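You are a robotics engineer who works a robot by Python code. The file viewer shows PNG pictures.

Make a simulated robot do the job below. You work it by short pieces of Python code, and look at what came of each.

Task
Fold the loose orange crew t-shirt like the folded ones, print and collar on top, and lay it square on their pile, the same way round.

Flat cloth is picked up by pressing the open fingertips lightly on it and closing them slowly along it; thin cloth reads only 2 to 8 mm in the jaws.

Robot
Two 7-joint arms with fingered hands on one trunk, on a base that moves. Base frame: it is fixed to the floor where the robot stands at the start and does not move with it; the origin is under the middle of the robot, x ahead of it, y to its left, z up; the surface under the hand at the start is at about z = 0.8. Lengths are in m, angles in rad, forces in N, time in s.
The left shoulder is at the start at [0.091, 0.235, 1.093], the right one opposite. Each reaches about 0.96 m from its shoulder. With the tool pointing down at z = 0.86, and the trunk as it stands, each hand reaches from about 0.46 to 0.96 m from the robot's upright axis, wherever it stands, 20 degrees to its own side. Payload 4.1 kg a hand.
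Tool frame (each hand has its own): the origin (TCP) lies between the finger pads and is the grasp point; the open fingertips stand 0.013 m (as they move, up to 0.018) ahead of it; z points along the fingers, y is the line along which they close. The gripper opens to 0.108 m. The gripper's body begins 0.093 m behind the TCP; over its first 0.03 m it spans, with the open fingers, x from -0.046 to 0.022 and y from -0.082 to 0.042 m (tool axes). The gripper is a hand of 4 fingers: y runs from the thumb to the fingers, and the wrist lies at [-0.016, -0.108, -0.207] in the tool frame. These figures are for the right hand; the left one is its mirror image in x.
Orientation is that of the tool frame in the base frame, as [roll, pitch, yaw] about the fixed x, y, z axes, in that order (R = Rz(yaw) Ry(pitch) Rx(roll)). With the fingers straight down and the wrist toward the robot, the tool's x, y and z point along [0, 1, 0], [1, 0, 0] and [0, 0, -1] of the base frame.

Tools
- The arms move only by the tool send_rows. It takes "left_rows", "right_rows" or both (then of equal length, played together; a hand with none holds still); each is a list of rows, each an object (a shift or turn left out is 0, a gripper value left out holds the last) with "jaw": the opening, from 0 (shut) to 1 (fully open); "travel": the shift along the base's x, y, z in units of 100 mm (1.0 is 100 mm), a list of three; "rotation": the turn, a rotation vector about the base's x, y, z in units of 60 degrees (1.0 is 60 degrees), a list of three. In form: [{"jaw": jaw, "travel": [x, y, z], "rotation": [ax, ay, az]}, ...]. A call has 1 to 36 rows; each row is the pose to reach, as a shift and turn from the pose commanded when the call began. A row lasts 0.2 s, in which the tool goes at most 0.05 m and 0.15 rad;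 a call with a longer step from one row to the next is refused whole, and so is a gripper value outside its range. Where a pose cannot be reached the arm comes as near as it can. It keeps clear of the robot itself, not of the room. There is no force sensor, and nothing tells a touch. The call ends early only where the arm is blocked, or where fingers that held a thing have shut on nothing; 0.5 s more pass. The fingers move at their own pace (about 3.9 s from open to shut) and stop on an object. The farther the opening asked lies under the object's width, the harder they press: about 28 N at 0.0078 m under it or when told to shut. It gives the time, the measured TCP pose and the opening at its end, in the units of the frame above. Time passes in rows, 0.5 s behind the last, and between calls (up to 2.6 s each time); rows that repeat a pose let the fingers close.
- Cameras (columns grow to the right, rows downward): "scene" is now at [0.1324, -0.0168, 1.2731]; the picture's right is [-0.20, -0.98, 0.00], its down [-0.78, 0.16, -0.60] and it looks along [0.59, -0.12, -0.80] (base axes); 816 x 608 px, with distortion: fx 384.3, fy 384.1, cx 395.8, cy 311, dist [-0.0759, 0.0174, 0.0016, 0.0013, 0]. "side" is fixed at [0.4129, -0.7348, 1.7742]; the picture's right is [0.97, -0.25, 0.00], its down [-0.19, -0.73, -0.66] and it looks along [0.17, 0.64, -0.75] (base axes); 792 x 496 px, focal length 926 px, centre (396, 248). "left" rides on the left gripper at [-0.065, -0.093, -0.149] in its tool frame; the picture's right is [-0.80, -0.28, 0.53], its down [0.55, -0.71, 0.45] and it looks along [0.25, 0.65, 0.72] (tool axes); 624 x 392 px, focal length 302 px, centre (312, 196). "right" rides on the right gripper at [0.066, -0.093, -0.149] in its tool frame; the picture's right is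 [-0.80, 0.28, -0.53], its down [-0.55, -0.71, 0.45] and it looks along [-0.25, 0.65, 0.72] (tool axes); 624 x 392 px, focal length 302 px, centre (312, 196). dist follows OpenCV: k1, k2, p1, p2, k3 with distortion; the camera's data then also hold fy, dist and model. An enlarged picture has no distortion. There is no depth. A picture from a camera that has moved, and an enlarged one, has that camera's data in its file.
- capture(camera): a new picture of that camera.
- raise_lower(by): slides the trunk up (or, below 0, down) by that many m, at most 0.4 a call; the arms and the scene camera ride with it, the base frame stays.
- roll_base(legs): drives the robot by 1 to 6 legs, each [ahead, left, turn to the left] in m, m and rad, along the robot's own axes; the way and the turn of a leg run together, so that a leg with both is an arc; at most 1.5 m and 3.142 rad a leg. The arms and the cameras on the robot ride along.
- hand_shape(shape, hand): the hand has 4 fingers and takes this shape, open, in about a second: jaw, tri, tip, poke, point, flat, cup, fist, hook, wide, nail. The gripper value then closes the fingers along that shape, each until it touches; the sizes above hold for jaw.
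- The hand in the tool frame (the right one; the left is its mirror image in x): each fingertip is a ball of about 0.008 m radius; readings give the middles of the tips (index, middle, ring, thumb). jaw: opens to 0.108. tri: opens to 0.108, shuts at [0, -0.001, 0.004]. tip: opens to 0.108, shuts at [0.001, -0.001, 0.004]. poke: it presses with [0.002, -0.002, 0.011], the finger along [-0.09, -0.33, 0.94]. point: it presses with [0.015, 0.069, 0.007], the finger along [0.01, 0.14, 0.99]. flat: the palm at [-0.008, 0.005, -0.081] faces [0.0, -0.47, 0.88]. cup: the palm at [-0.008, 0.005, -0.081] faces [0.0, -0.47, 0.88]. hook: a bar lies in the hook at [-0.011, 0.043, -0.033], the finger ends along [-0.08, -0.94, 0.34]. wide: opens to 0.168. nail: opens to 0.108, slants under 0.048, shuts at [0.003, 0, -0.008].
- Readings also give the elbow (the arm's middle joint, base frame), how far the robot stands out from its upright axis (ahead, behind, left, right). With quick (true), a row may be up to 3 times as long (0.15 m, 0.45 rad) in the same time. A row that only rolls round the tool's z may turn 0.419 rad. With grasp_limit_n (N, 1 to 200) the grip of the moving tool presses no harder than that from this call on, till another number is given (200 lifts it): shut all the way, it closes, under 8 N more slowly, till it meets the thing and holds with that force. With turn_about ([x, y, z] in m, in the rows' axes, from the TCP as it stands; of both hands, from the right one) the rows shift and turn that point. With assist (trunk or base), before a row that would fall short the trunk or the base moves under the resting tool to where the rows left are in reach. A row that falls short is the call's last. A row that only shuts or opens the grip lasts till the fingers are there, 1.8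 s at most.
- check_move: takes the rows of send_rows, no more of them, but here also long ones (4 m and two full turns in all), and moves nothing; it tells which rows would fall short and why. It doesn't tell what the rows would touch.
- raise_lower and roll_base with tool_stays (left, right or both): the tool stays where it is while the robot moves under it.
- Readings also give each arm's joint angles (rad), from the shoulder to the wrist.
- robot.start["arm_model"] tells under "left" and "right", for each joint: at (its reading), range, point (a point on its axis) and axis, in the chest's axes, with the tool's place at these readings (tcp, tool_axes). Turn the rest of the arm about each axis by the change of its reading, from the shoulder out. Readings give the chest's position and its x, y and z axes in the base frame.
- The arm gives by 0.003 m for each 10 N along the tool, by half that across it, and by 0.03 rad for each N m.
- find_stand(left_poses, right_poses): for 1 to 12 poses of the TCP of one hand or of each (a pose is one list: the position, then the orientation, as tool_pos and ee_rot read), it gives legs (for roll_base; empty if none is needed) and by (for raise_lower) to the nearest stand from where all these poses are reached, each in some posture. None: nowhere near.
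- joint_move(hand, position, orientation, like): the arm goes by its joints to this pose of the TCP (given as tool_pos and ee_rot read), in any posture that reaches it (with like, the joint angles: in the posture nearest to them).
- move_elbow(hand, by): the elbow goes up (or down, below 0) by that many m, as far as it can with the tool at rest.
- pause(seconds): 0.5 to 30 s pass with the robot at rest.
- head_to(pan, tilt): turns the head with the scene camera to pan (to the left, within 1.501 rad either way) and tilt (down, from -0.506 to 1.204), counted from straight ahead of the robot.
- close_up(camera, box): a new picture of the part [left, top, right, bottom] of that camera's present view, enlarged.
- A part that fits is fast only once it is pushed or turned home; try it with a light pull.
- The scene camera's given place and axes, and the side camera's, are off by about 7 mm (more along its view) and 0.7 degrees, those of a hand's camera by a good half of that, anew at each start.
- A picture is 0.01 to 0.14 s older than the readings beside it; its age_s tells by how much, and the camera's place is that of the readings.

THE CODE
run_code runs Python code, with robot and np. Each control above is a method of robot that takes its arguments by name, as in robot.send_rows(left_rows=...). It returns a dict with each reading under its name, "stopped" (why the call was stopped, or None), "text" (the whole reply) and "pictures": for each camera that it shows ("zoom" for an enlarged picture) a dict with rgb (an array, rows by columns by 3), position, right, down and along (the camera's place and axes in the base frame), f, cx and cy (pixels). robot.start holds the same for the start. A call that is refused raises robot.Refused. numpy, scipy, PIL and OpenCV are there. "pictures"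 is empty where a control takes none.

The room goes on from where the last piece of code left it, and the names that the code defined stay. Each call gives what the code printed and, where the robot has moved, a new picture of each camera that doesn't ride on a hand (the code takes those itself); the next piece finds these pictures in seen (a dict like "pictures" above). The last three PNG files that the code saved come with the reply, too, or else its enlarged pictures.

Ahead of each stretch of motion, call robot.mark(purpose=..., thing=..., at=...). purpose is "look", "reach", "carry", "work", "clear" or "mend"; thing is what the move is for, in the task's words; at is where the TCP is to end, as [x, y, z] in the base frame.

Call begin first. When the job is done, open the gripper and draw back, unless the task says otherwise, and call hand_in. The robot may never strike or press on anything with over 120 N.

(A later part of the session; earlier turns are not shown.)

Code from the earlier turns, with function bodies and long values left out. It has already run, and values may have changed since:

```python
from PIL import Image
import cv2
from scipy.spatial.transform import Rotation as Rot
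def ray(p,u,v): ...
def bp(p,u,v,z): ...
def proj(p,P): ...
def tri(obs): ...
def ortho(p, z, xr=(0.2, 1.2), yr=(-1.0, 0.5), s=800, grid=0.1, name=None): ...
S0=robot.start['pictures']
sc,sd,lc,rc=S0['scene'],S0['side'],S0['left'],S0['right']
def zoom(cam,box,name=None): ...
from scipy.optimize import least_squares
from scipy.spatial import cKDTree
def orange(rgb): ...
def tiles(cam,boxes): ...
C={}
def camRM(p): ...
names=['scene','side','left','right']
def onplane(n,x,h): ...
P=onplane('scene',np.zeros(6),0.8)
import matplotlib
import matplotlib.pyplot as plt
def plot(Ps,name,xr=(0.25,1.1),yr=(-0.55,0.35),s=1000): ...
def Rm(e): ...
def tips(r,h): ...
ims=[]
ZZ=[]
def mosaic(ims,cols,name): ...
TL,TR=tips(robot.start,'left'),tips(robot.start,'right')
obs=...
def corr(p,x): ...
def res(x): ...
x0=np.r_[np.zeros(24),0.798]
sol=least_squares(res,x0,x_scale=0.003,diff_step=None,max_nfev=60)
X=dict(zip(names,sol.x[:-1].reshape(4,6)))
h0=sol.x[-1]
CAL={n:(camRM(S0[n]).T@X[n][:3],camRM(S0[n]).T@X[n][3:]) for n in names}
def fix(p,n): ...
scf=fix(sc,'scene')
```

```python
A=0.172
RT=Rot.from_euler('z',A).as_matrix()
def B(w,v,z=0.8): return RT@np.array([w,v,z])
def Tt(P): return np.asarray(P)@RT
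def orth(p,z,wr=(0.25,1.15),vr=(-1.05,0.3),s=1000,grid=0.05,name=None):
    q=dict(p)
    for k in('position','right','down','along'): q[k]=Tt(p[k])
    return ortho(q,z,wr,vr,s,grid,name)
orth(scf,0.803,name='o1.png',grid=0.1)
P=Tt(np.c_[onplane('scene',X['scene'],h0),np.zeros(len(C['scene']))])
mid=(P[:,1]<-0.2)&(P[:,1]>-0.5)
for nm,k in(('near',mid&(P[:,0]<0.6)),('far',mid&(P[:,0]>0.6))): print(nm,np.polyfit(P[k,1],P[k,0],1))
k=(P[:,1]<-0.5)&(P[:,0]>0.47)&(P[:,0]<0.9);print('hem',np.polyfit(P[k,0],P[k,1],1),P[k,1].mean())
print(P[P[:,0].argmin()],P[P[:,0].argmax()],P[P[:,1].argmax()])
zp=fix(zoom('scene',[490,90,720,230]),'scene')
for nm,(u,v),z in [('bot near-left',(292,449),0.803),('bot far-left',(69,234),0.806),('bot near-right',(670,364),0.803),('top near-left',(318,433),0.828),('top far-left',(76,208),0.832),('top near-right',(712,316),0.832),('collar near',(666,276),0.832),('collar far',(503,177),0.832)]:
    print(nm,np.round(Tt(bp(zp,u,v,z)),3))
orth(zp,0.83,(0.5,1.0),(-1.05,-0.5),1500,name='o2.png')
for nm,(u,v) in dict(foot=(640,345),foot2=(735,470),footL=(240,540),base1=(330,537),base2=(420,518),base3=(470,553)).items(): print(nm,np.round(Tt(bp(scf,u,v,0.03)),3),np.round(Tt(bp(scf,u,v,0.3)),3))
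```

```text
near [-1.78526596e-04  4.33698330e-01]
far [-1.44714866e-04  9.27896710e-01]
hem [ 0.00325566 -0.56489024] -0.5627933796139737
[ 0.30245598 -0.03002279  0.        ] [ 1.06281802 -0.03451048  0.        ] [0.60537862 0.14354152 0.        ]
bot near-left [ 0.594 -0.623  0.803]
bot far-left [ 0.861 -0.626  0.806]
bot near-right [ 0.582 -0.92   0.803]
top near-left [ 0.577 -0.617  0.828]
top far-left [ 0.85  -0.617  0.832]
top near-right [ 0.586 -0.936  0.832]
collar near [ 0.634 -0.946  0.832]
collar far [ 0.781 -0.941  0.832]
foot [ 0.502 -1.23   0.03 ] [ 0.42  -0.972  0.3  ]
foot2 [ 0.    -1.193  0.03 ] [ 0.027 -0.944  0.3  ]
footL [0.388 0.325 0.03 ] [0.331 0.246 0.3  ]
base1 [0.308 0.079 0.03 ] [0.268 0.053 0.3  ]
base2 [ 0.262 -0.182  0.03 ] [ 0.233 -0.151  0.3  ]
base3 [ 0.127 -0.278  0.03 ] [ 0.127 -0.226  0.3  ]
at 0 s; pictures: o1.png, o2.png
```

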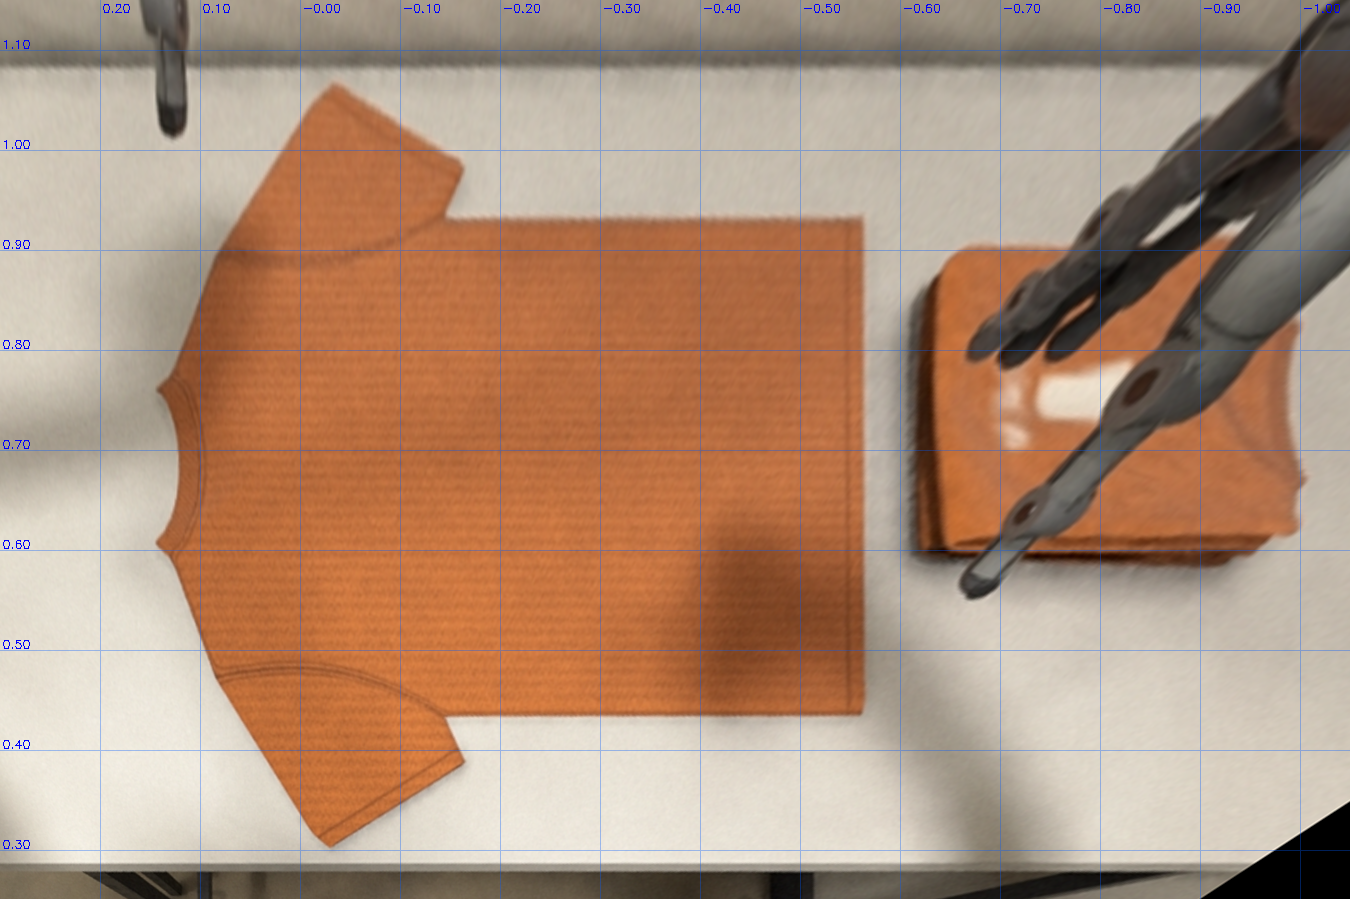

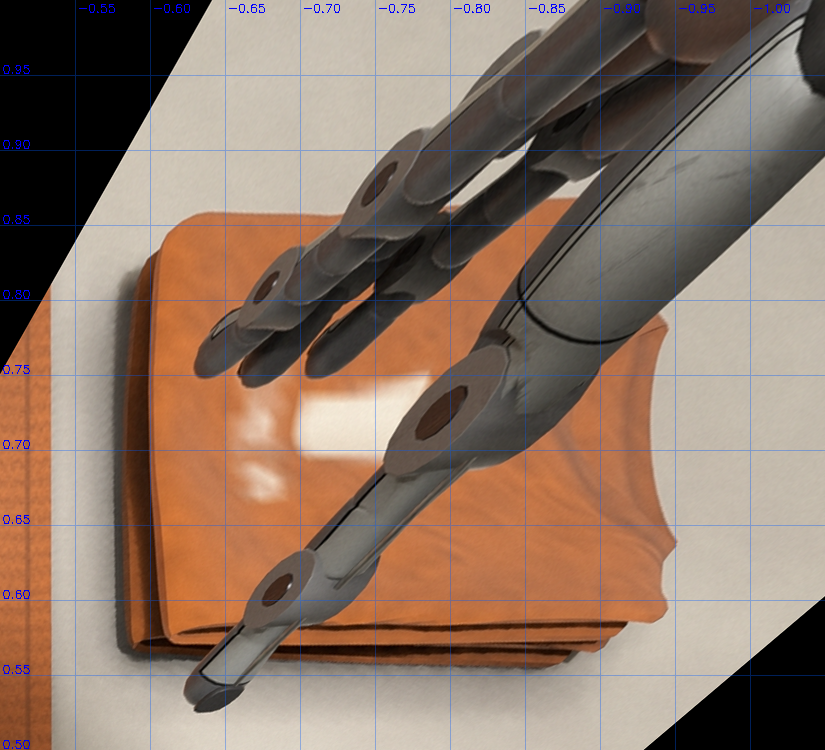

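```python
AM=robot.start['arm_model']
def fk(h,q,full=False):
    m=AM[h];R=np.eye(3);t=np.zeros(3);pts=[];axs=[]
    for i in range(7):
        a=np.array(m['axis'][i]);a=a/np.linalg.norm(a);p=np.array(m['point'][i])
        pts.append(R@p+t);axs.append(R@a)
        Ri=Rot.from_rotvec(a*(q[i]-m['at'][i])).as_matrix()
        t=t+R@(p-Ri@p);R=R@Ri
    P=R@np.array(m['tcp'])+t;Rt=R@np.array(m['tool_axes']).T
    return (P,Rt,np.array(pts),np.array(axs)) if full else (P,Rt)
def ik(h,P,R,q0,it=60):
    rg=np.array(AM[h]['range']);q=np.array(q0,float);mid=rg.mean(1);half=(rg[:,1]-rg[:,0])/2
    for k in range(it):
        p,r,pts,axs=fk(h,q,True)
        e=np.r_[P-p,0.3*Rot.from_matrix(R@r.T).as_rotvec()]
        J=np.vstack([np.cross(axs,p-pts).T,0.3*axs.T])
        Ji=J.T@np.linalg.inv(J@J.T+1e-4*np.eye(6))
        x=(q-mid)/half;g=-(x**7)*0.15 if k<it-10 else np.zeros(7)
        dq=Ji@e+(np.eye(7)-Ji@J)@g;dq*=min(1,0.3/np.abs(dq).max())
        q=np.clip(q+dq,rg[:,0]+0.02,rg[:,1]-0.02)
    p,r=fk(h,q);err=np.linalg.norm(np.r_[P-p,0.3*Rot.from_matrix(R@r.T).as_rotvec()])
    return q,err,np.minimum(q-rg[:,0],rg[:,1]-q).min()
R0=np.array([[0,1,0],[1,0,0],[0,0,-1.]]).T
def ori(yaw=0,tilt=0,lean=0):
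    # table frame; yaw: fingers' side turned left (deg); tilt: tips swing toward the fingers' side; lean: about the closing line
    return Rot.from_euler('z',yaw,degrees=True).as_matrix()@Rot.from_euler('y',-tilt,degrees=True).as_matrix()@Rot.from_euler('x',lean,degrees=True).as_matrix()@R0
def test(h,stand,poses,q0=None,verbose=True):
    w,v,th,dz=stand;Rs=Rot.from_euler('z',th,degrees=True).as_matrix();c=np.array([w,v,1.0776+dz])+Rs@[0.004,0,0]
    q=np.array(AM[h]['at']) if q0 is None else q0;out=[]
    for P,R in poses:
        q,e,m=ik(h,Rs.T@(np.array(P)-c),Rs.T@R,q);out.append((e,m))
        if verbose:
            pts=fk(h,q,True)[2];print(h,np.round(P,3),'err %.3f marg %.2f'%(e,m),np.round(q,2),'elbow',np.round(Rs@pts[3]+c,2))
    return out
for st in [(-0.10,-0.28,0,0),(-0.10,-0.28,0,0.15),(0.0,-0.28,0,0.25)]:
    print(st)
    test('left',st,[([0.34,-0.04,0.82],ori()),([0.54,-0.04,0.98],ori(0,-15)),([0.72,-0.04,0.85],ori(0,-35))])
    test('right',st,[([0.47,-0.54,0.82],ori()),([0.54,-0.54,0.88],ori(0,-15)),([0.61,-0.54,0.84],ori(0,-35))])
for st in [(0.09,-0.28,0,0),(0.09,-0.28,0,0.1),(0.04,-0.28,0,0)]:
    print(st)
    test('left',st,[([1.02,-0.04,0.82],ori()),([0.82,-0.04,0.98],ori(0,15)),([0.64,-0.04,0.85],ori(0,30))])
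    test('right',st,[([0.89,-0.54,0.82],ori()),([0.82,-0.54,0.88],ori(0,15)),([0.75,-0.54,0.84],ori(0,30))])
```

```text
(-0.1, -0.28, 0, 0)
left [ 0.34 -0.04  0.82] err 0.123 marg 0.02 [ 0.47  1.22 -0.83  2.49  0.49 -1.62  1.42] elbow [0.11 0.3  0.96]
left [ 0.54 -0.04  0.98] err 0.000 marg 0.54 [ 1.43  1.18 -1.14  1.96  1.42 -1.47  1.1 ] elbow [0.26 0.23 1.16]
left [ 0.72 -0.04  0.85] err 0.032 marg 0.12 [ 1.54  0.3  -1.3   0.16  1.58 -1.5   0.15] elbow [ 0.37 -0.07  1.09]
right [ 0.47 -0.54  0.82] err 0.000 marg 0.46 [ 0.94  1.27 -0.91  2.05 -2.19  1.23 -2.09] elbow [ 0.19 -0.84  1.06]
right [ 0.54 -0.54  0.88] err 0.000 marg 0.59 [ 1.34  1.17 -1.22  1.58 -1.74  1.26 -2.41] elbow [ 0.25 -0.79  1.13]
right [ 0.61 -0.54  0.84] err 0.000 marg 0.16 [ 1.41  0.82 -1.38  0.85 -1.47  1.44 -2.85] elbow [ 0.34 -0.68  1.1 ]
(-0.1, -0.28, 0, 0.15)
left [ 0.34 -0.04  0.82] err 0.000 marg 0.10 [ 0.37  1.11 -1.18  2.42  0.06 -1.34  1.48] elbow [0.09 0.28 1.06]
left [ 0.54 -0.04  0.98] err 0.000 marg 0.54 [ 1.13  1.09 -1.15  1.97  1.11 -1.35  1.15] elbow [0.26 0.23 1.21]
left [ 0.72 -0.04  0.85] err 0.051 marg 0.14 [ 1.35  0.25 -1.36  0.17  1.6  -1.3   0.16] elbow [ 0.36 -0.07  1.16]
right [ 0.47 -0.54  0.82] err 0.000 marg 0.36 [ 0.73  1.12 -1.    1.92 -2.5   1.07 -2.04] elbow [ 0.19 -0.82  1.12]
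right [ 0.54 -0.54  0.88] err 0.000 marg 0.66 [ 1.17  1.07 -1.34  1.52 -1.9   1.03 -2.34] elbow [ 0.27 -0.78  1.21]
right [ 0.61 -0.54  0.84] err 0.000 marg 0.08 [ 1.22  0.68 -1.38  0.68 -1.53  1.25 -2.92] elbow [ 0.34 -0.66  1.16]
(0.0, -0.28, 0, 0.25)
left [ 0.34 -0.04  0.82] err 0.000 marg 0.23 [ 0.08  1.05 -1.3   2.28 -0.35 -1.21  1.58] elbow [0.1  0.28 1.11]
left [ 0.54 -0.04  0.98] err 0.000 marg 0.29 [ 0.82  1.12 -1.15  2.22  0.8  -1.34  1.32] elbow [0.3  0.26 1.24]
left [ 0.72 -0.04  0.85] err 0.000 marg 0.78 [ 1.09  0.49 -1.26  0.81  1.33 -1.21  0.53] elbow [0.43 0.05 1.19]
right [ 0.47 -0.54  0.82] err 0.000 marg 0.05 [ 0.29  1.01 -0.8   2.03 -2.82  1.07 -2.07] elbow [ 0.18 -0.82  1.12]
right [ 0.54 -0.54  0.88] err 0.000 marg 0.64 [ 0.86  1.09 -1.21  1.76 -2.22  1.03 -2.14] elbow [ 0.31 -0.81  1.24]
right [ 0.61 -0.54  0.84] err 0.000 marg 0.34 [ 1.05  0.81 -1.43  1.06 -1.65  1.07 -2.67] elbow [ 0.39 -0.72  1.22]
(0.09, -0.28, 0, 0)
left [ 1.02 -0.04  0.82] err 0.008 marg 0.24 [ 1.46  0.34 -1.51  0.27  1.61 -0.79  0.28] elbow [ 0.56 -0.05  1.06]
left [ 0.82 -0.04  0.98] err 0.635 marg 0.02 [ 1.29 -0.38 -2.51  0.05  1.06 -1.2  -2.98] elbow [ 0.45 -0.26  0.92]
left [ 0.64 -0.04  0.85] err 0.299 marg 0.02 [ 1.64  1.11 -2.33  2.49 -0.05 -1.67 -2.98] elbow [0.46 0.2  1.18]
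right [ 0.89 -0.54  0.82] err 0.000 marg 0.44 [ 1.3   0.92 -1.26  1.12 -1.9   0.91 -2.56] elbow [ 0.5  -0.73  1.08]
right [ 0.82 -0.54  0.88] err 0.000 marg 0.60 [ 1.43  1.19 -1.42  1.69 -2.26  0.86 -1.99] elbow [ 0.44 -0.79  1.15]
right [ 0.75 -0.54  0.84] err 0.003 marg 0.02 [ 0.89  1.23 -0.95  2.11 -2.84  1.07 -1.77] elbow [ 0.38 -0.84  1.04]
(0.09, -0.28, 0, 0.1)
left [ 1.02 -0.04  0.82] err 0.037 marg 0.20 [ 1.33  0.28 -1.59  0.24  1.68 -0.65  0.28] elbow [ 0.55 -0.05  1.09]
left [ 0.82 -0.04  0.98] err 1.017 marg 0.02 [ 0.22 -0.38 -2.42  0.05  1.05 -0.61 -2.98] elbow [ 0.21 -0.2   0.83]
left [ 0.64 -0.04  0.85] err 0.769 marg 0.02 [-0.11 -0.38 -0.42  0.05  2.83 -1.36 -2.98] elbow [ 0.15 -0.19  0.83]
right [ 0.89 -0.54  0.82] err 0.000 marg 0.47 [ 1.22  0.83 -1.36  1.02 -1.93  0.74 -2.53] elbow [ 0.51 -0.71  1.13]
right [ 0.82 -0.54  0.88] err 0.000 marg 0.38 [ 1.25  1.1  -1.4   1.65 -2.48  0.81 -1.86] elbow [ 0.46 -0.78  1.19]
right [ 0.75 -0.54  0.84] err 0.062 marg 0.02 [ 0.37  0.88 -0.45  1.99 -2.84  0.96 -2.22] elbow [ 0.31 -0.79  0.96]
(0.04, -0.28, 0, 0)
left [ 1.02 -0.04  0.82] err 0.079 marg 0.17 [ 1.43  0.3  -1.48  0.2   1.66 -0.79  0.22] elbow [ 0.51 -0.06  1.04]
left [ 0.82 -0.04  0.98] err 0.982 marg 0.02 [ 0.81 -0.38 -2.01  0.05  1.37 -0.67 -2.98] elbow [ 0.32 -0.23  0.81]
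left [ 0.64 -0.04  0.85] err 0.895 marg 0.02 [ 1.29 -0.38 -0.11  0.05  2.84 -1.99 -2.98] elbow [ 0.42 -0.26  0.97]
right [ 0.89 -0.54  0.82] err 0.000 marg 0.24 [ 1.33  0.78 -1.25  0.82 -1.8   0.87 -2.76] elbow [ 0.48 -0.68  1.07]
right [ 0.82 -0.54  0.88] err 0.000 marg 0.70 [ 1.49  1.1  -1.52  1.48 -2.16  0.75 -2.08] elbow [ 0.42 -0.76  1.15]
right [ 0.75 -0.54  0.84] err 0.000 marg 0.04 [ 1.03  1.19 -1.09  1.94 -2.83  0.97 -1.75] elbow [ 0.36 -0.82  1.05]
at 0 s; pictures: none, as the robot has not moved
```

```python
import itertools,time
def score(st,paths):
    e=0;m=9
    for h,ps in paths.items():
        o=test(h,st,ps,verbose=False);e=max(e,max(a for a,b in o));m=min(m,min(b for a,b in o))
    return e,m
P1={'left':[([0.345,-0.04,0.88],ori(-10)),([0.345,-0.04,0.815],ori(-10)),([0.54,-0.04,0.97],ori(-10,-15)),([0.71,-0.04,0.84],ori(-10,-35))],
    'right':[([0.47,-0.54,0.815],ori()),([0.54,-0.54,0.87],ori(0,-15)),([0.60,-0.54,0.83],ori(0,-35))]}
t=time.time();out=[]
for st in itertools.product([-0.08,-0.04,0.0,0.04],[-0.22,-0.28],[-10,0],[0.12,0.2,0.28]):
    e,m=score(st,P1)
    if e<0.002: out.append((round(m,2),st))
print(sorted(out)[::-1][:12],time.time()-t)
P2={'left':[([0.8,-0.04,0.9],ori(5)),([1.025,-0.04,0.815],ori(5))],'right':[([0.89,-0.54,0.815],ori()),([0.76,-0.54,0.83],ori(0,25))]}
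for st in itertools.product([0.06,0.09],[-0.22,-0.28],[-10,0],[-0.05,0.0,0.05]):
    print(st,np.round(score(st,P2),3))
```

```text
[(np.float64(0.1), (0.0, -0.22, 0, 0.28)), (np.float64(0.08), (0.04, -0.22, -10, 0.28)), (np.float64(0.06), (0.04, -0.22, 0, 0.28)), (np.float64(0.06), (0.0, -0.22, -10, 0.28)), (np.float64(0.03), (0.0, -0.28, -10, 0.28))] 4.974313497543335
(0.06, -0.22, -10, -0.05) [0.005 0.02 ]
(0.06, -0.22, -10, 0.0) [0.009 0.02 ]
(0.06, -0.22, -10, 0.05) [0.022 0.02 ]
(0.06, -0.22, 0, -0.05) [0.051 0.168]
(0.06, -0.22, 0, 0.0) [0.058 0.175]
(0.06, -0.22, 0, 0.05) [0.071 0.125]
(0.06, -0.28, -10, -0.05) [0.    0.149]
(0.06, -0.28, -10, 0.0) [0.001 0.146]
(0.06, -0.28, -10, 0.05) [0.012 0.068]
(0.06, -0.28, 0, -0.05) [0.049 0.269]
(0.06, -0.28, 0, 0.0) [0.056 0.152]
(0.06, -0.28, 0, 0.05) [0.069 0.044]
(0.09, -0.22, -10, -0.05) [0.    0.153]
(0.09, -0.22, -10, 0.0) [0.    0.157]
(0.09, -0.22, -10, 0.05) [0.    0.119]
(0.09, -0.22, 0, -0.05) [0.011 0.248]
(0.09, -0.22, 0, 0.0) [0.02  0.099]
(0.09, -0.22, 0, 0.05) [0.03  0.104]
(0.09, -0.28, -10, -0.05) [0.    0.263]
(0.09, -0.28, -10, 0.0) [0.    0.148]
(0.09, -0.28, -10, 0.05) [0.    0.039]
(0.09, -0.28, 0, -0.05) [0.009 0.23 ]
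(0.09, -0.28, 0, 0.0) [0.018 0.101]
(0.09, -0.28, 0, 0.05) [0.027 0.021]
at 0 s; pictures: none, as the robot has not moved
```

```python
def show(r):
    print('stopped',r['stopped'],'t',r.get('clock'))
    for h in('left','right'):
        R=RT.T@Rm(r[h+'_ee_rot'])
        print(h,np.round(Tt(r[h+'_tool_pos']),4),'gap',r[h+'_finger_gap'],'y',np.round(R[:,1],3),'z',np.round(R[:,2],3),'q',r[h+'_joint angles'],'elb',np.round(Tt(r[h+'_elbow']),2))
        print('   tips',np.round(Tt(tips(r,h)),4).tolist())
    b=r['robot x, y, heading'];print('base',np.round(Tt([b[0],b[1],0])[:2],3),np.round(np.degrees(b[2]-A),1),'chest z',r['chest position'][2])
robot.mark(purpose='reach',thing='near sleeve and hem corner of the loose orange t-shirt',at=B(0.345,-0.04,0.82).tolist())
r=robot.raise_lower(by=0.27,tool_stays='both');show(r)
g=B(0.015,-0.235,0)
r=robot.roll_base(legs=[[float(g[0]),float(g[1]),0.0]],tool_stays='left');show(r)
```

```text
stopped None t 4.3
left [0.6889 0.0352 1.0173] gap 0.1075 y [ 0.985 -0.171 -0.   ] z [-0.     0.002 -1.   ] q [0.902, 0.805, -1.101, 1.922, 0.536, -1.354, 1.29] elb [0.44 0.38 1.2 ]
   tips [[0.7477, 0.0151, 1.014], [0.7508, 0.035, 1.0134], [0.7554, 0.0529, 1.0171], [0.6297, 0.0521, 1.0155]]
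right [ 0.418  -0.3743  1.0327] gap 0.1079 y [ 0.985 -0.171 -0.002] z [-0.001  0.002 -1.   ] q [0.363, 1.278, -0.443, 2.292, -2.342, 1.29, -2.169] elb [ 0.08 -0.62  1.25]
   tips [[0.4801, -0.3762, 1.029], [0.4771, -0.3942, 1.0286], [0.4747, -0.4121, 1.0324], [0.3562, -0.3709, 1.0309]]
base [-0.     0.001] -9.9 chest z 1.3447
stopped None t 9.4
left [0.6921 0.039  1.0184] gap 0.1075 y [ 0.985 -0.173  0.   ] z [ 0.001  0.002 -1.   ] q [0.635, 1.326, -0.979, 2.04, 0.668, -0.946, 1.115] elb [0.34 0.31 1.28]
   tips [[0.7509, 0.0188, 1.0151], [0.754, 0.0387, 1.0145], [0.7586, 0.0566, 1.0183], [0.6329, 0.056, 1.0166]]
right [ 0.4347 -0.6041  1.0339] gap 0.1079 y [ 0.985 -0.173 -0.002] z [-0.001  0.002 -1.   ] q [0.363, 1.276, -0.445, 2.29, -2.346, 1.29, -2.169] elb [ 0.1  -0.85  1.25]
   tips [[0.4968, -0.6062, 1.0302], [0.4937, -0.6242, 1.0298], [0.4913, -0.6421, 1.0336], [0.3729, -0.6007, 1.0321]]
base [ 0.017 -0.226] -10.0 chest z 1.3468
at 9 s; pictures: scene, side
```

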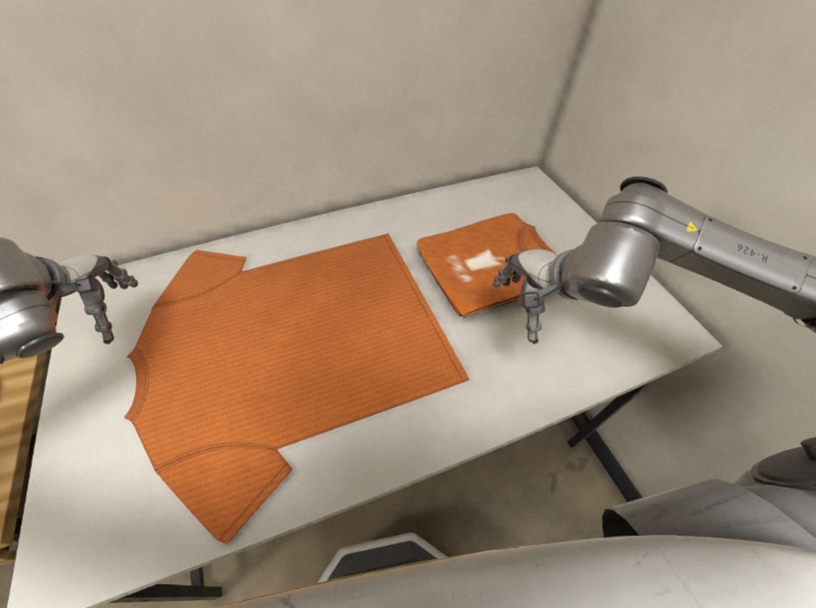

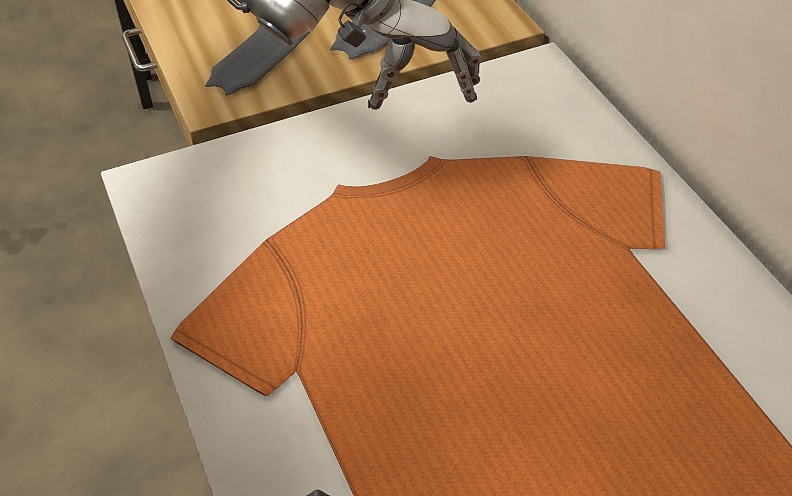

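```python
last=r
s1=fix(seen['scene'],'scene')
orth(s1,0.803,name='o1.png',grid=0.1)
zp1=fix(zoom('scene',[400,195,570,325],'z1.png'),'scene')
zs=fix(zoom('side',[150,290,330,410],'z2.png'),'side')
```

```text
at 9 s; pictures: o1.png, z1.png, z2.png
```

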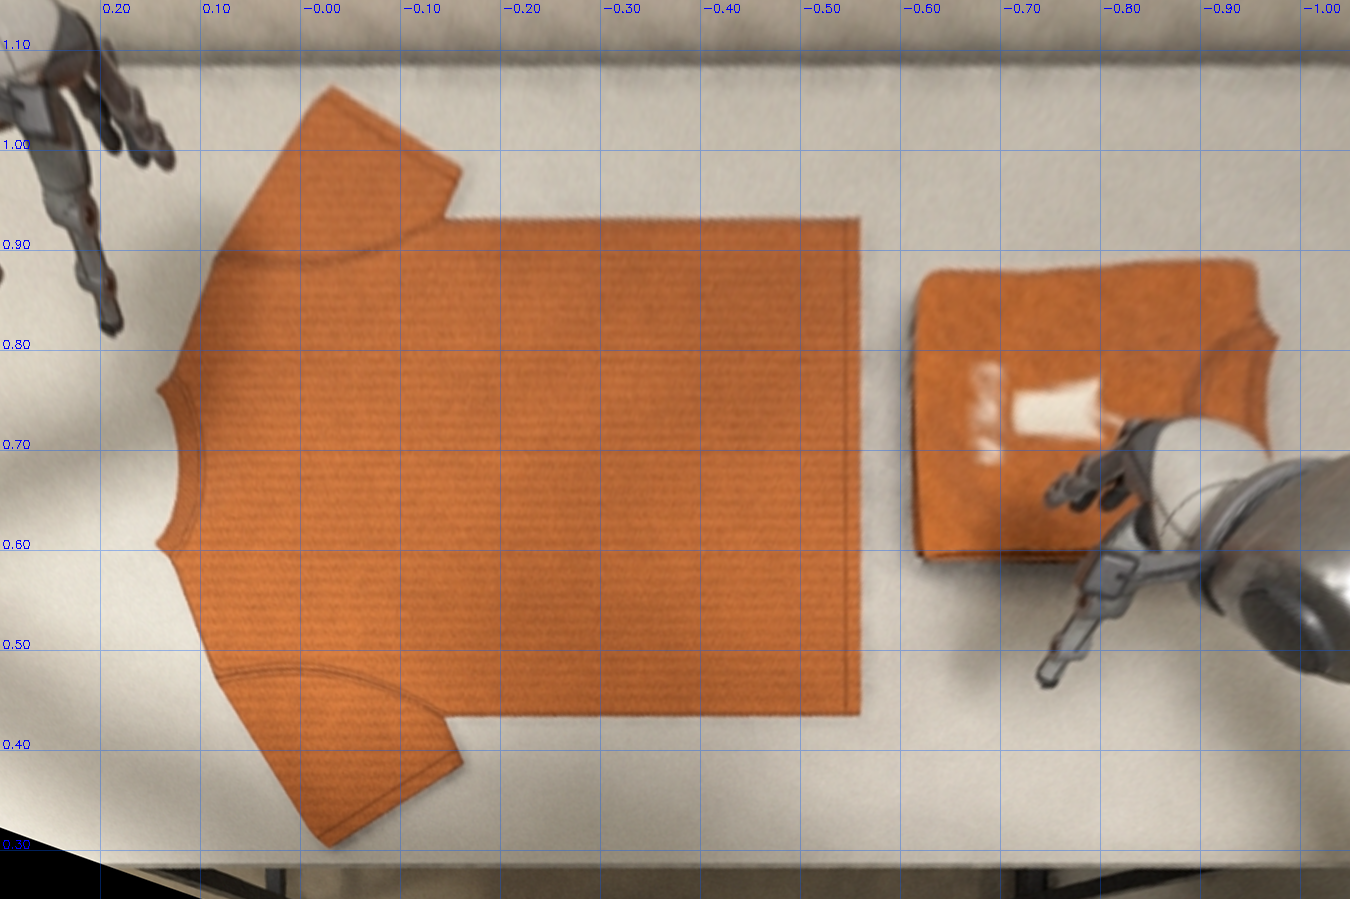

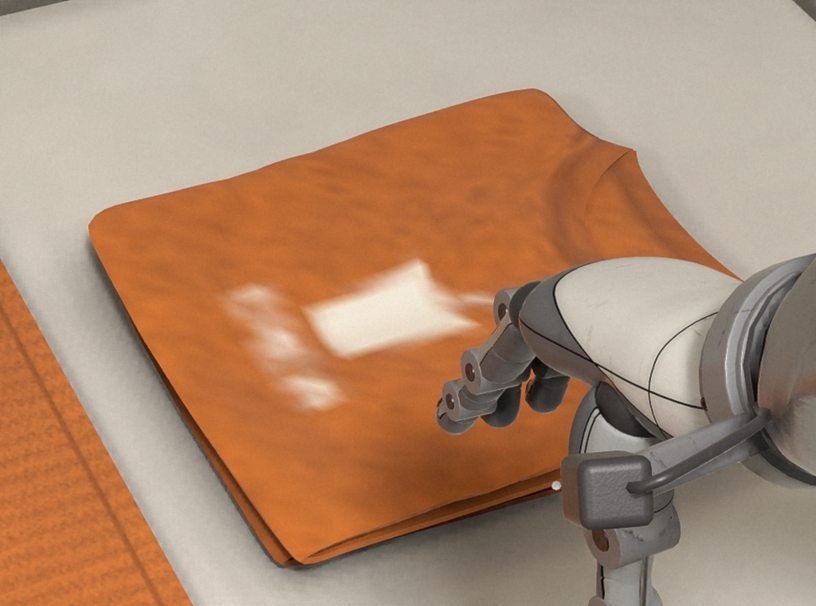

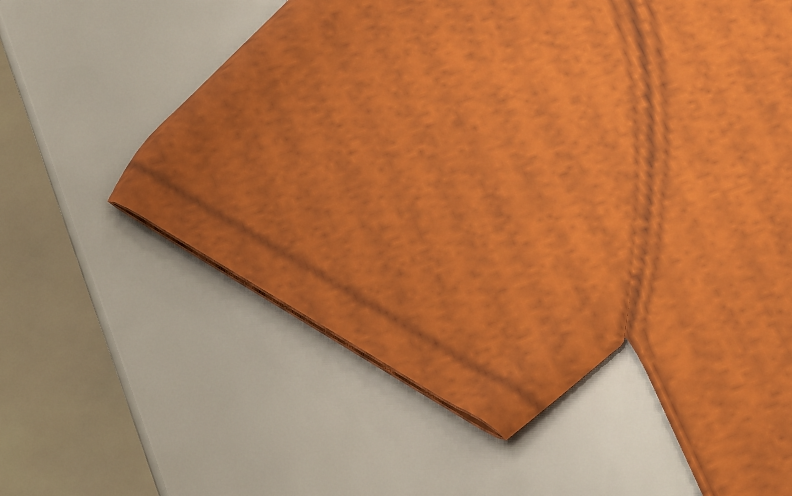

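```python
for nm,a,b in [('collar far',(503,177),(636,150)),('top near-left',(318,434),(300,563)),('bot near-left',(292,450),(286,568)),('print ll',(308,299),(344,358)),('print ul',(272,268),(306,309)),('print ur',(358,237),(420,260))]:
    Xp,e=tri([(zp,*a),(zp1,*b)]);print(nm,np.round(Tt(Xp),4),e)
for nm,(u,v) in dict(fl=(92,222),fl2=(105,209),fr=(540,90),fr2=(548,98)).items(): print(nm,np.round(Tt(bp(zp1,u,v,0.828)),3))
zq=fix(zoom('scene',[140,420,310,550]),'scene')
print(np.round(Tt(bp(zs,108,202,0.803)),4),np.round(Tt(bp(zs,507,440,0.803)),4))
Xp,e=tri([(zs,108,202),(s1,223,543)]);print(Tt(Xp),e)
Xp,e=tri([(zs,507,440),(s1,292,468)]);print(Tt(Xp),e)
Xp,e=tri([(zs,626,340),(s1,279,448)]);print(Tt(Xp),e)
# motion helpers (table frame)
CMD={}
def sync(r,hands=('left','right')):
    for h in hands: CMD[h]=(Tt(r[h+'_tool_pos']),RT.T@Rm(r[h+'_ee_rot']))
def mkrows(h,seq):
    P0,Rr=CMD[h];rows=[]
    for P,R,j in seq:
        d={'travel':(RT@(np.array(P)-P0)/0.1).tolist(),'rotation':(RT@Rot.from_matrix(R@Rr.T).as_rotvec()/(np.pi/3)).tolist()}
        if j is not None: d['jaw']=float(np.clip(j,0,1))
        rows.append(d)
    return rows
def go(left=None,right=None,check=False,**kw):
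    global last
    a={}
    if left is not None:a['left_rows']=mkrows('left',left)
    if right is not None:a['right_rows']=mkrows('right',right)
    if check:
        r=robot.check_move(**a);print(r['text']);return r
    r=robot.send_rows(**a,**kw);last=r
    if r['stopped']: print(r['text']);sync(r)
    else:
        for h,s in(('left',left),('right',right)):
            if s is not None: CMD[h]=(np.array(s[-1][0],float),s[-1][1])
    show(r);return r
from scipy.spatial.transform import Slerp
def ease(t): return t*t*(3-2*t)*0.6+0.4*t
def bez(pts,t):
    p=np.array(pts,float)
    while len(p)>1:p=p[:-1]*(1-t)+p[1:]*t
    return p[0]
def path(h,pts,R1,n,jaw=None,start=None):
    P0,Ra=start if start else CMD[h];sl=Slerp([0,1],Rot.from_matrix([Ra,R1]))
    ts=np.linspace(0,1,400);c=np.array([bez([P0]+list(pts),t) for t in ts]);L=np.r_[0,np.cumsum(np.linalg.norm(np.diff(c,axis=0),axis=1))]+ts*1e-9
    out=[]
    for k in range(1,n+1):
        s=ease(k/n);out.append((bez([P0]+list(pts),np.interp(s*L[-1],L,ts)),sl(min(s,1)).as_matrix(),jaw))
    return out
sync(last)
L=path('left',[[0.40,-0.03,1.0],[0.346,-0.040,0.84]],ori(-10),16,0.46)
Rr=path('right',[[0.474,-0.54,0.95],[0.474,-0.540,0.84]],ori(0),16,0.42)
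L2=L+[([0.346,-0.04,0.815],ori(-10),None),([0.45,-0.04,0.92],ori(-10,-8),None),([0.54,-0.04,0.97],ori(-10,-15),None),([0.71,-0.04,0.84],ori(-10,-30),None)]
R2=Rr+[([0.474,-0.54,0.815],ori(0),None),([0.5,-0.54,0.85],ori(0,-8),None),([0.54,-0.54,0.87],ori(0,-15),None),([0.6,-0.54,0.83],ori(0,-30),None)]
go(L2,R2,check=True);
```

```text
collar far [ 0.7944 -0.9619  0.8217] [array([1.6, 1.4]), array([-2. , -1.7])]
top near-left [ 0.5735 -0.612   0.8313] [array([-0.9, -0.7]), array([0.9, 0.9])]
bot near-left [ 0.5863 -0.6136  0.8104] [array([-0.3, -0.2]), array([0.2, 0.3])]
print ll [ 0.6939 -0.6999  0.831 ] [array([1.5, 1.4]), array([-1.9, -1.6])]
print ul [ 0.7307 -0.6957  0.8348] [array([-0.1, -0. ]), array([-0.,  0.])]
print ur [ 0.7419 -0.7753  0.8361] [array([0.1, 0.2]), array([-0.2, -0.1])]
fl [ 0.846 -0.613  0.828]
fl2 [ 0.854 -0.625  0.828]
fr [ 0.858 -0.931  0.828]
fr2 [ 0.849 -0.932  0.828]
[ 0.3024 -0.0282  0.803 ] [ 0.3871 -0.1629  0.803 ]
[ 0.30440871 -0.02318957  0.79830382] [array([ 4.6, -5. ]), array([0.7, 1. ])]
[ 0.38708283 -0.1640907   0.80506962] [array([ 0.4, -0.6]), array([0. , 0.1])]
[ 0.43045115 -0.14967286  0.81125044] [array([-0.1,  0. ]), array([-0., -0.])]
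every row is in reach
left fingertips at the last pose, as now bent (base frame): [[0.756, 0.073, 0.807], [0.756, 0.092, 0.807], [0.759, 0.11, 0.81], [0.651, 0.09, 0.87]]
right fingertips at the last pose, as now bent (base frame): [[0.731, -0.411, 0.797], [0.735, -0.43, 0.797], [0.74, -0.447, 0.8], [0.63, -0.445, 0.86]]
at 9 s; pictures: scene, side, 034_zoom.png
```

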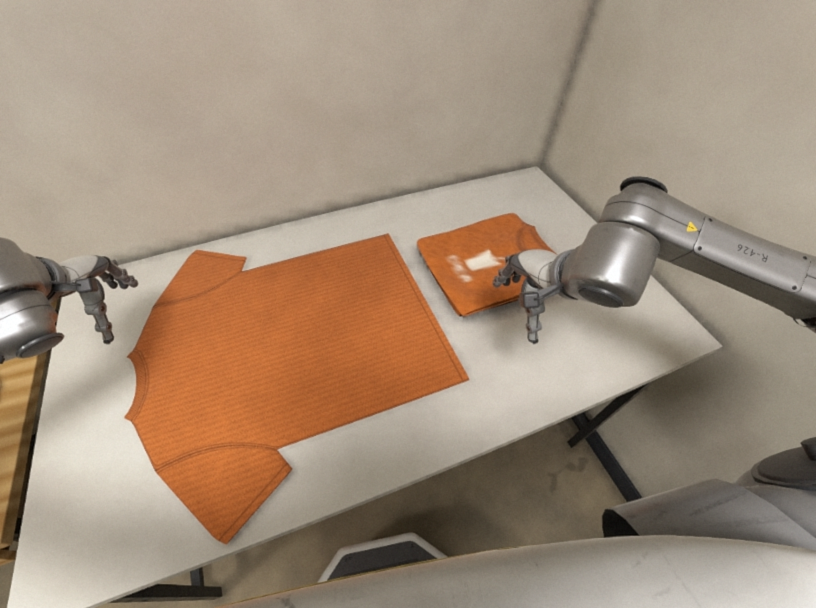

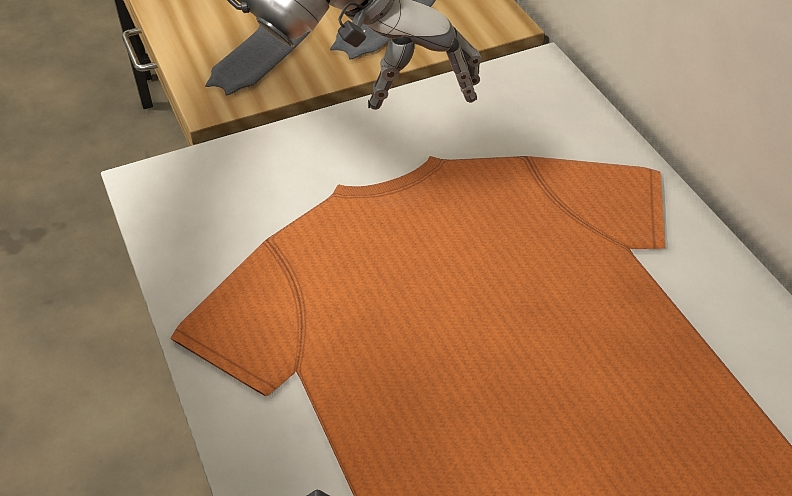

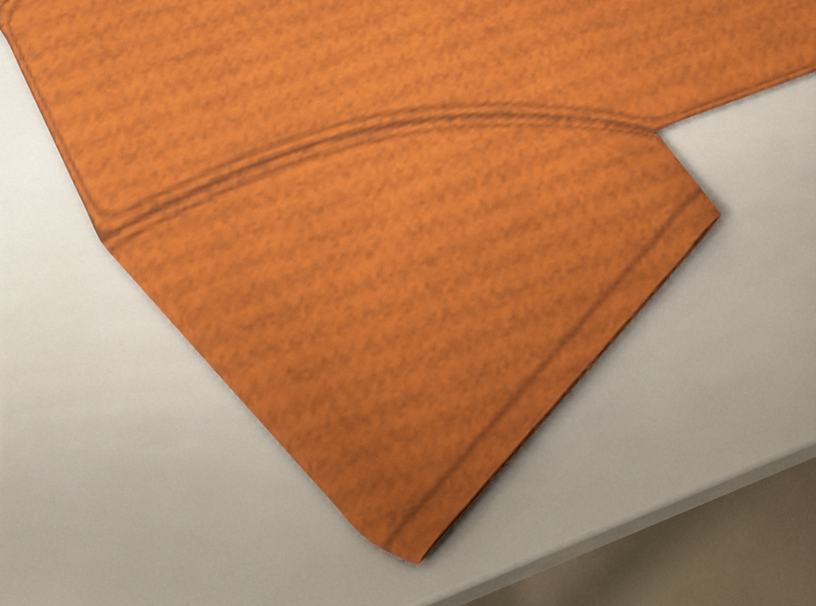

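```python
L=path('left',[[0.38,-0.03,1.0],[0.346,-0.040,0.832]],ori(-10),15,0.46)
Rr=path('right',[[0.473,-0.54,0.95],[0.473,-0.538,0.832]],ori(0),15,0.42)
r=go(L,Rr)
print(r['left_fingertips'],r['right_fingertips'])
def hands(name='h.png'):
    ps={c:fix(robot.capture(camera=c)['pictures'][c],c) for c in('left','right')}
    mosaic([ps['left']['rgb'],ps['right']['rgb']],2,name);return ps
def zat(cam,P,size=0.16,name=None):
    p=fix(robot.capture(camera=cam)['pictures'][cam],cam);Pb=RT@np.array(P,float)
    u,v=proj(p,Pb);d=(Pb-p['position'])@p['along'];H,W=p['rgb'].shape[:2]
    a=max(size/2*p['f']/d,W/12);b=a*H/W
    u=np.clip(u,a,W-a);v=np.clip(v,b,H-b)
    return fix(zoom(cam,[max(u-a,0),max(v-b,0),min(u+a,W),min(v+b,H)],name),cam)
def look2(size=0.2,cam='scene'):
    a=zat(cam,CMD['left'][0],size);b=zat(cam,CMD['right'][0],size);mosaic([a['rgb'],b['rgb']],2,'s.png');return a,b
hp=hands();look2();
```

```text
stopped None t 14.6
left [ 0.3448 -0.0398  0.8327] gap 0.05 y [ 0.985 -0.173  0.   ] z [ 0.001  0.002 -1.   ] q [0.627, 1.089, -2.131, 2.3, -0.522, -1.393, 2.168] elb [0.35 0.27 1.19]
   tips [[0.3748, -0.0531, 0.829], [0.3786, -0.0354, 0.8284], [0.382, -0.0187, 0.8335], [0.3134, -0.0314, 0.8295]]
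right [ 0.4718 -0.5369  0.8329] gap 0.046 y [ 1.    -0.001 -0.006] z [-0.006 -0.003 -1.   ] q [0.321, 0.909, -0.756, 1.925, -2.726, 1.0, -2.335] elb [ 0.12 -0.78  1.12]
   tips [[0.5011, -0.5282, 0.8287], [0.502, -0.5471, 0.8289], [0.5023, -0.5644, 0.8327], [0.4409, -0.5392, 0.8297]]
base [ 0.017 -0.226] -10.0 chest z 1.3466
[[-0.0079, 0.0319, 0.0037], [0.0102, 0.0325, 0.0043], [0.0272, 0.033, -0.0007], [0.0028, -0.0323, 0.0032]] [[0.0087, 0.0293, 0.004], [-0.0102, 0.0303, 0.0039], [-0.0275, 0.0305, 0.0001], [-0.0023, -0.0309, 0.0034]]
at 15 s; pictures: scene, side, h.png, s.png
```

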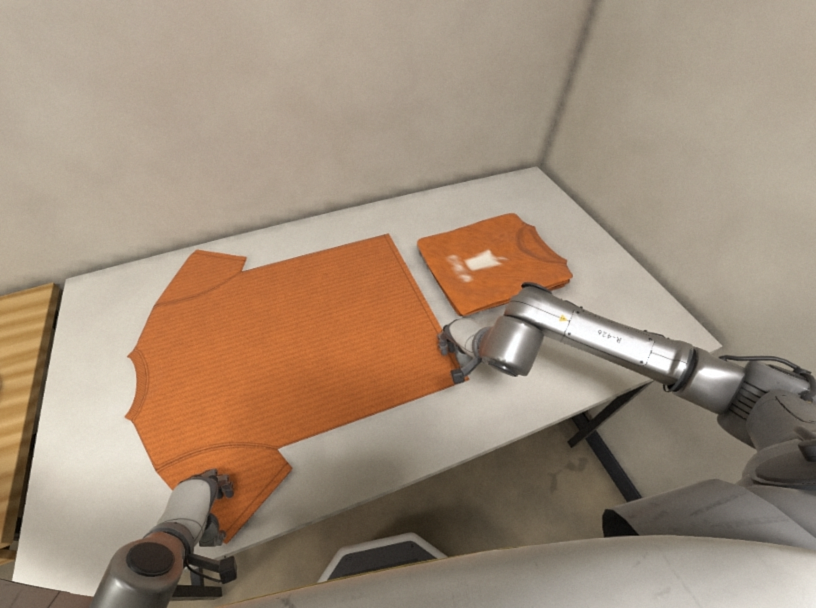

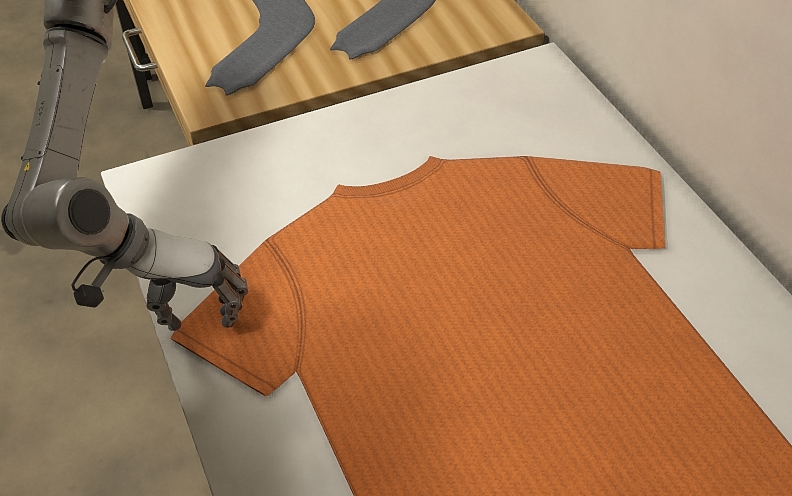

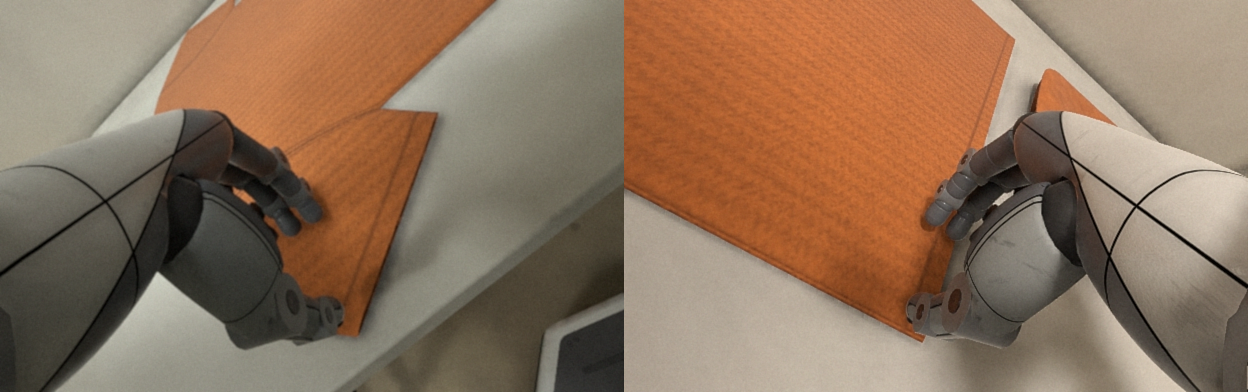

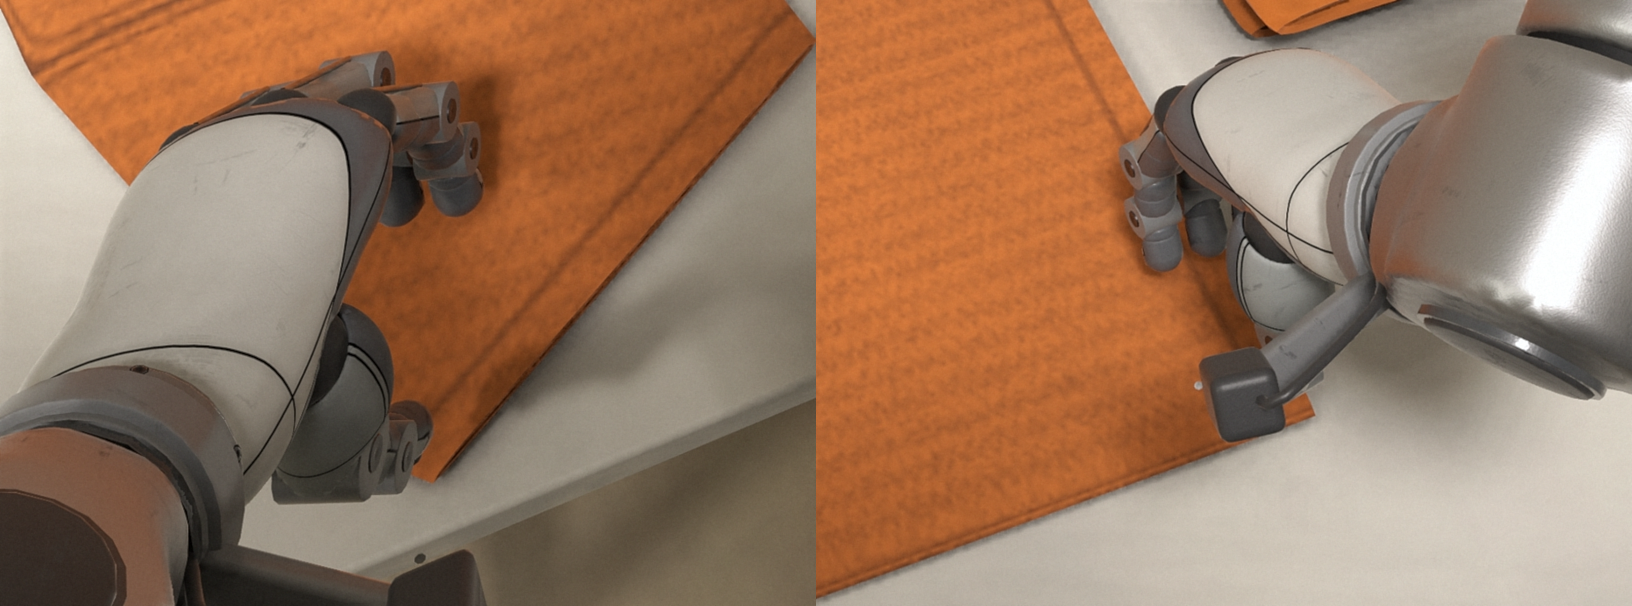

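```python
s2=fix(seen['scene'],'scene')
zp2=fix(zoom('scene',[400,195,590,335]),'scene');orth(zp2,0.83,(0.5,0.95),(-1.05,-0.5),1500,name='pile.png')
print(Tt(bp(hp['left'],358,336,0.803)),Tt(bp(hp['left'],437,112,0.803)),Tt(bp(hp['right'],922-624,343,0.803)))
def line(h,P,n,R=None,jaw=None): return path(h,[P],CMD[h][1] if R is None else R,n,jaw)
r=go(line('left',[0.347,-0.040,0.8125],4),line('right',[0.474,-0.538,0.8125],4))
print(r['left_fingertips'],r['right_fingertips'])
def tipzoom(name='h.png',size=0.13):
    a=zat('left',CMD['left'][0],size);b=zat('right',CMD['right'][0],size);mosaic([a['rgb'],b['rgb']],2,name);return a,b
tipzoom();zat('side',CMD['left'][0],0.2,'s.png');
```

```text
[ 0.30088112 -0.02935569  0.803     ] [ 0.38804762 -0.16626229  0.803     ] [ 0.43281355 -0.55963605  0.803     ]
stopped None t 15.9
left [ 0.3464 -0.0394  0.8147] gap 0.0502 y [ 0.985 -0.175  0.004] z [ 0.004 -0.001 -1.   ] q [0.606, 1.068, -2.115, 2.243, -0.527, -1.363, 2.183] elb [0.35 0.27 1.18]
   tips [[0.3764, -0.0527, 0.8111], [0.3802, -0.035, 0.8105], [0.3836, -0.0184, 0.8155], [0.3151, -0.031, 0.8114]]
right [ 0.4725 -0.5374  0.8146] gap 0.0462 y [ 1.    -0.001 -0.004] z [-0.004 -0.003 -1.   ] q [0.312, 0.89, -0.773, 1.88, -2.751, 0.958, -2.337] elb [ 0.12 -0.77  1.11]
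   tips [[0.5018, -0.5287, 0.8105], [0.5028, -0.5476, 0.8106], [0.503, -0.5649, 0.8145], [0.4416, -0.5397, 0.8113]]
base [ 0.017 -0.226] -10.0 chest z 1.3467
[[-0.0079, 0.0319, 0.0037], [0.0102, 0.0325, 0.0043], [0.0272, 0.033, -0.0007], [0.0028, -0.0323, 0.0032]] [[0.0087, 0.0293, 0.004], [-0.0102, 0.0303, 0.0039], [-0.0275, 0.0305, 0.0001], [-0.0023, -0.0309, 0.0034]]
at 16 s; pictures: scene, side, pile.png, h.png, s.png
```

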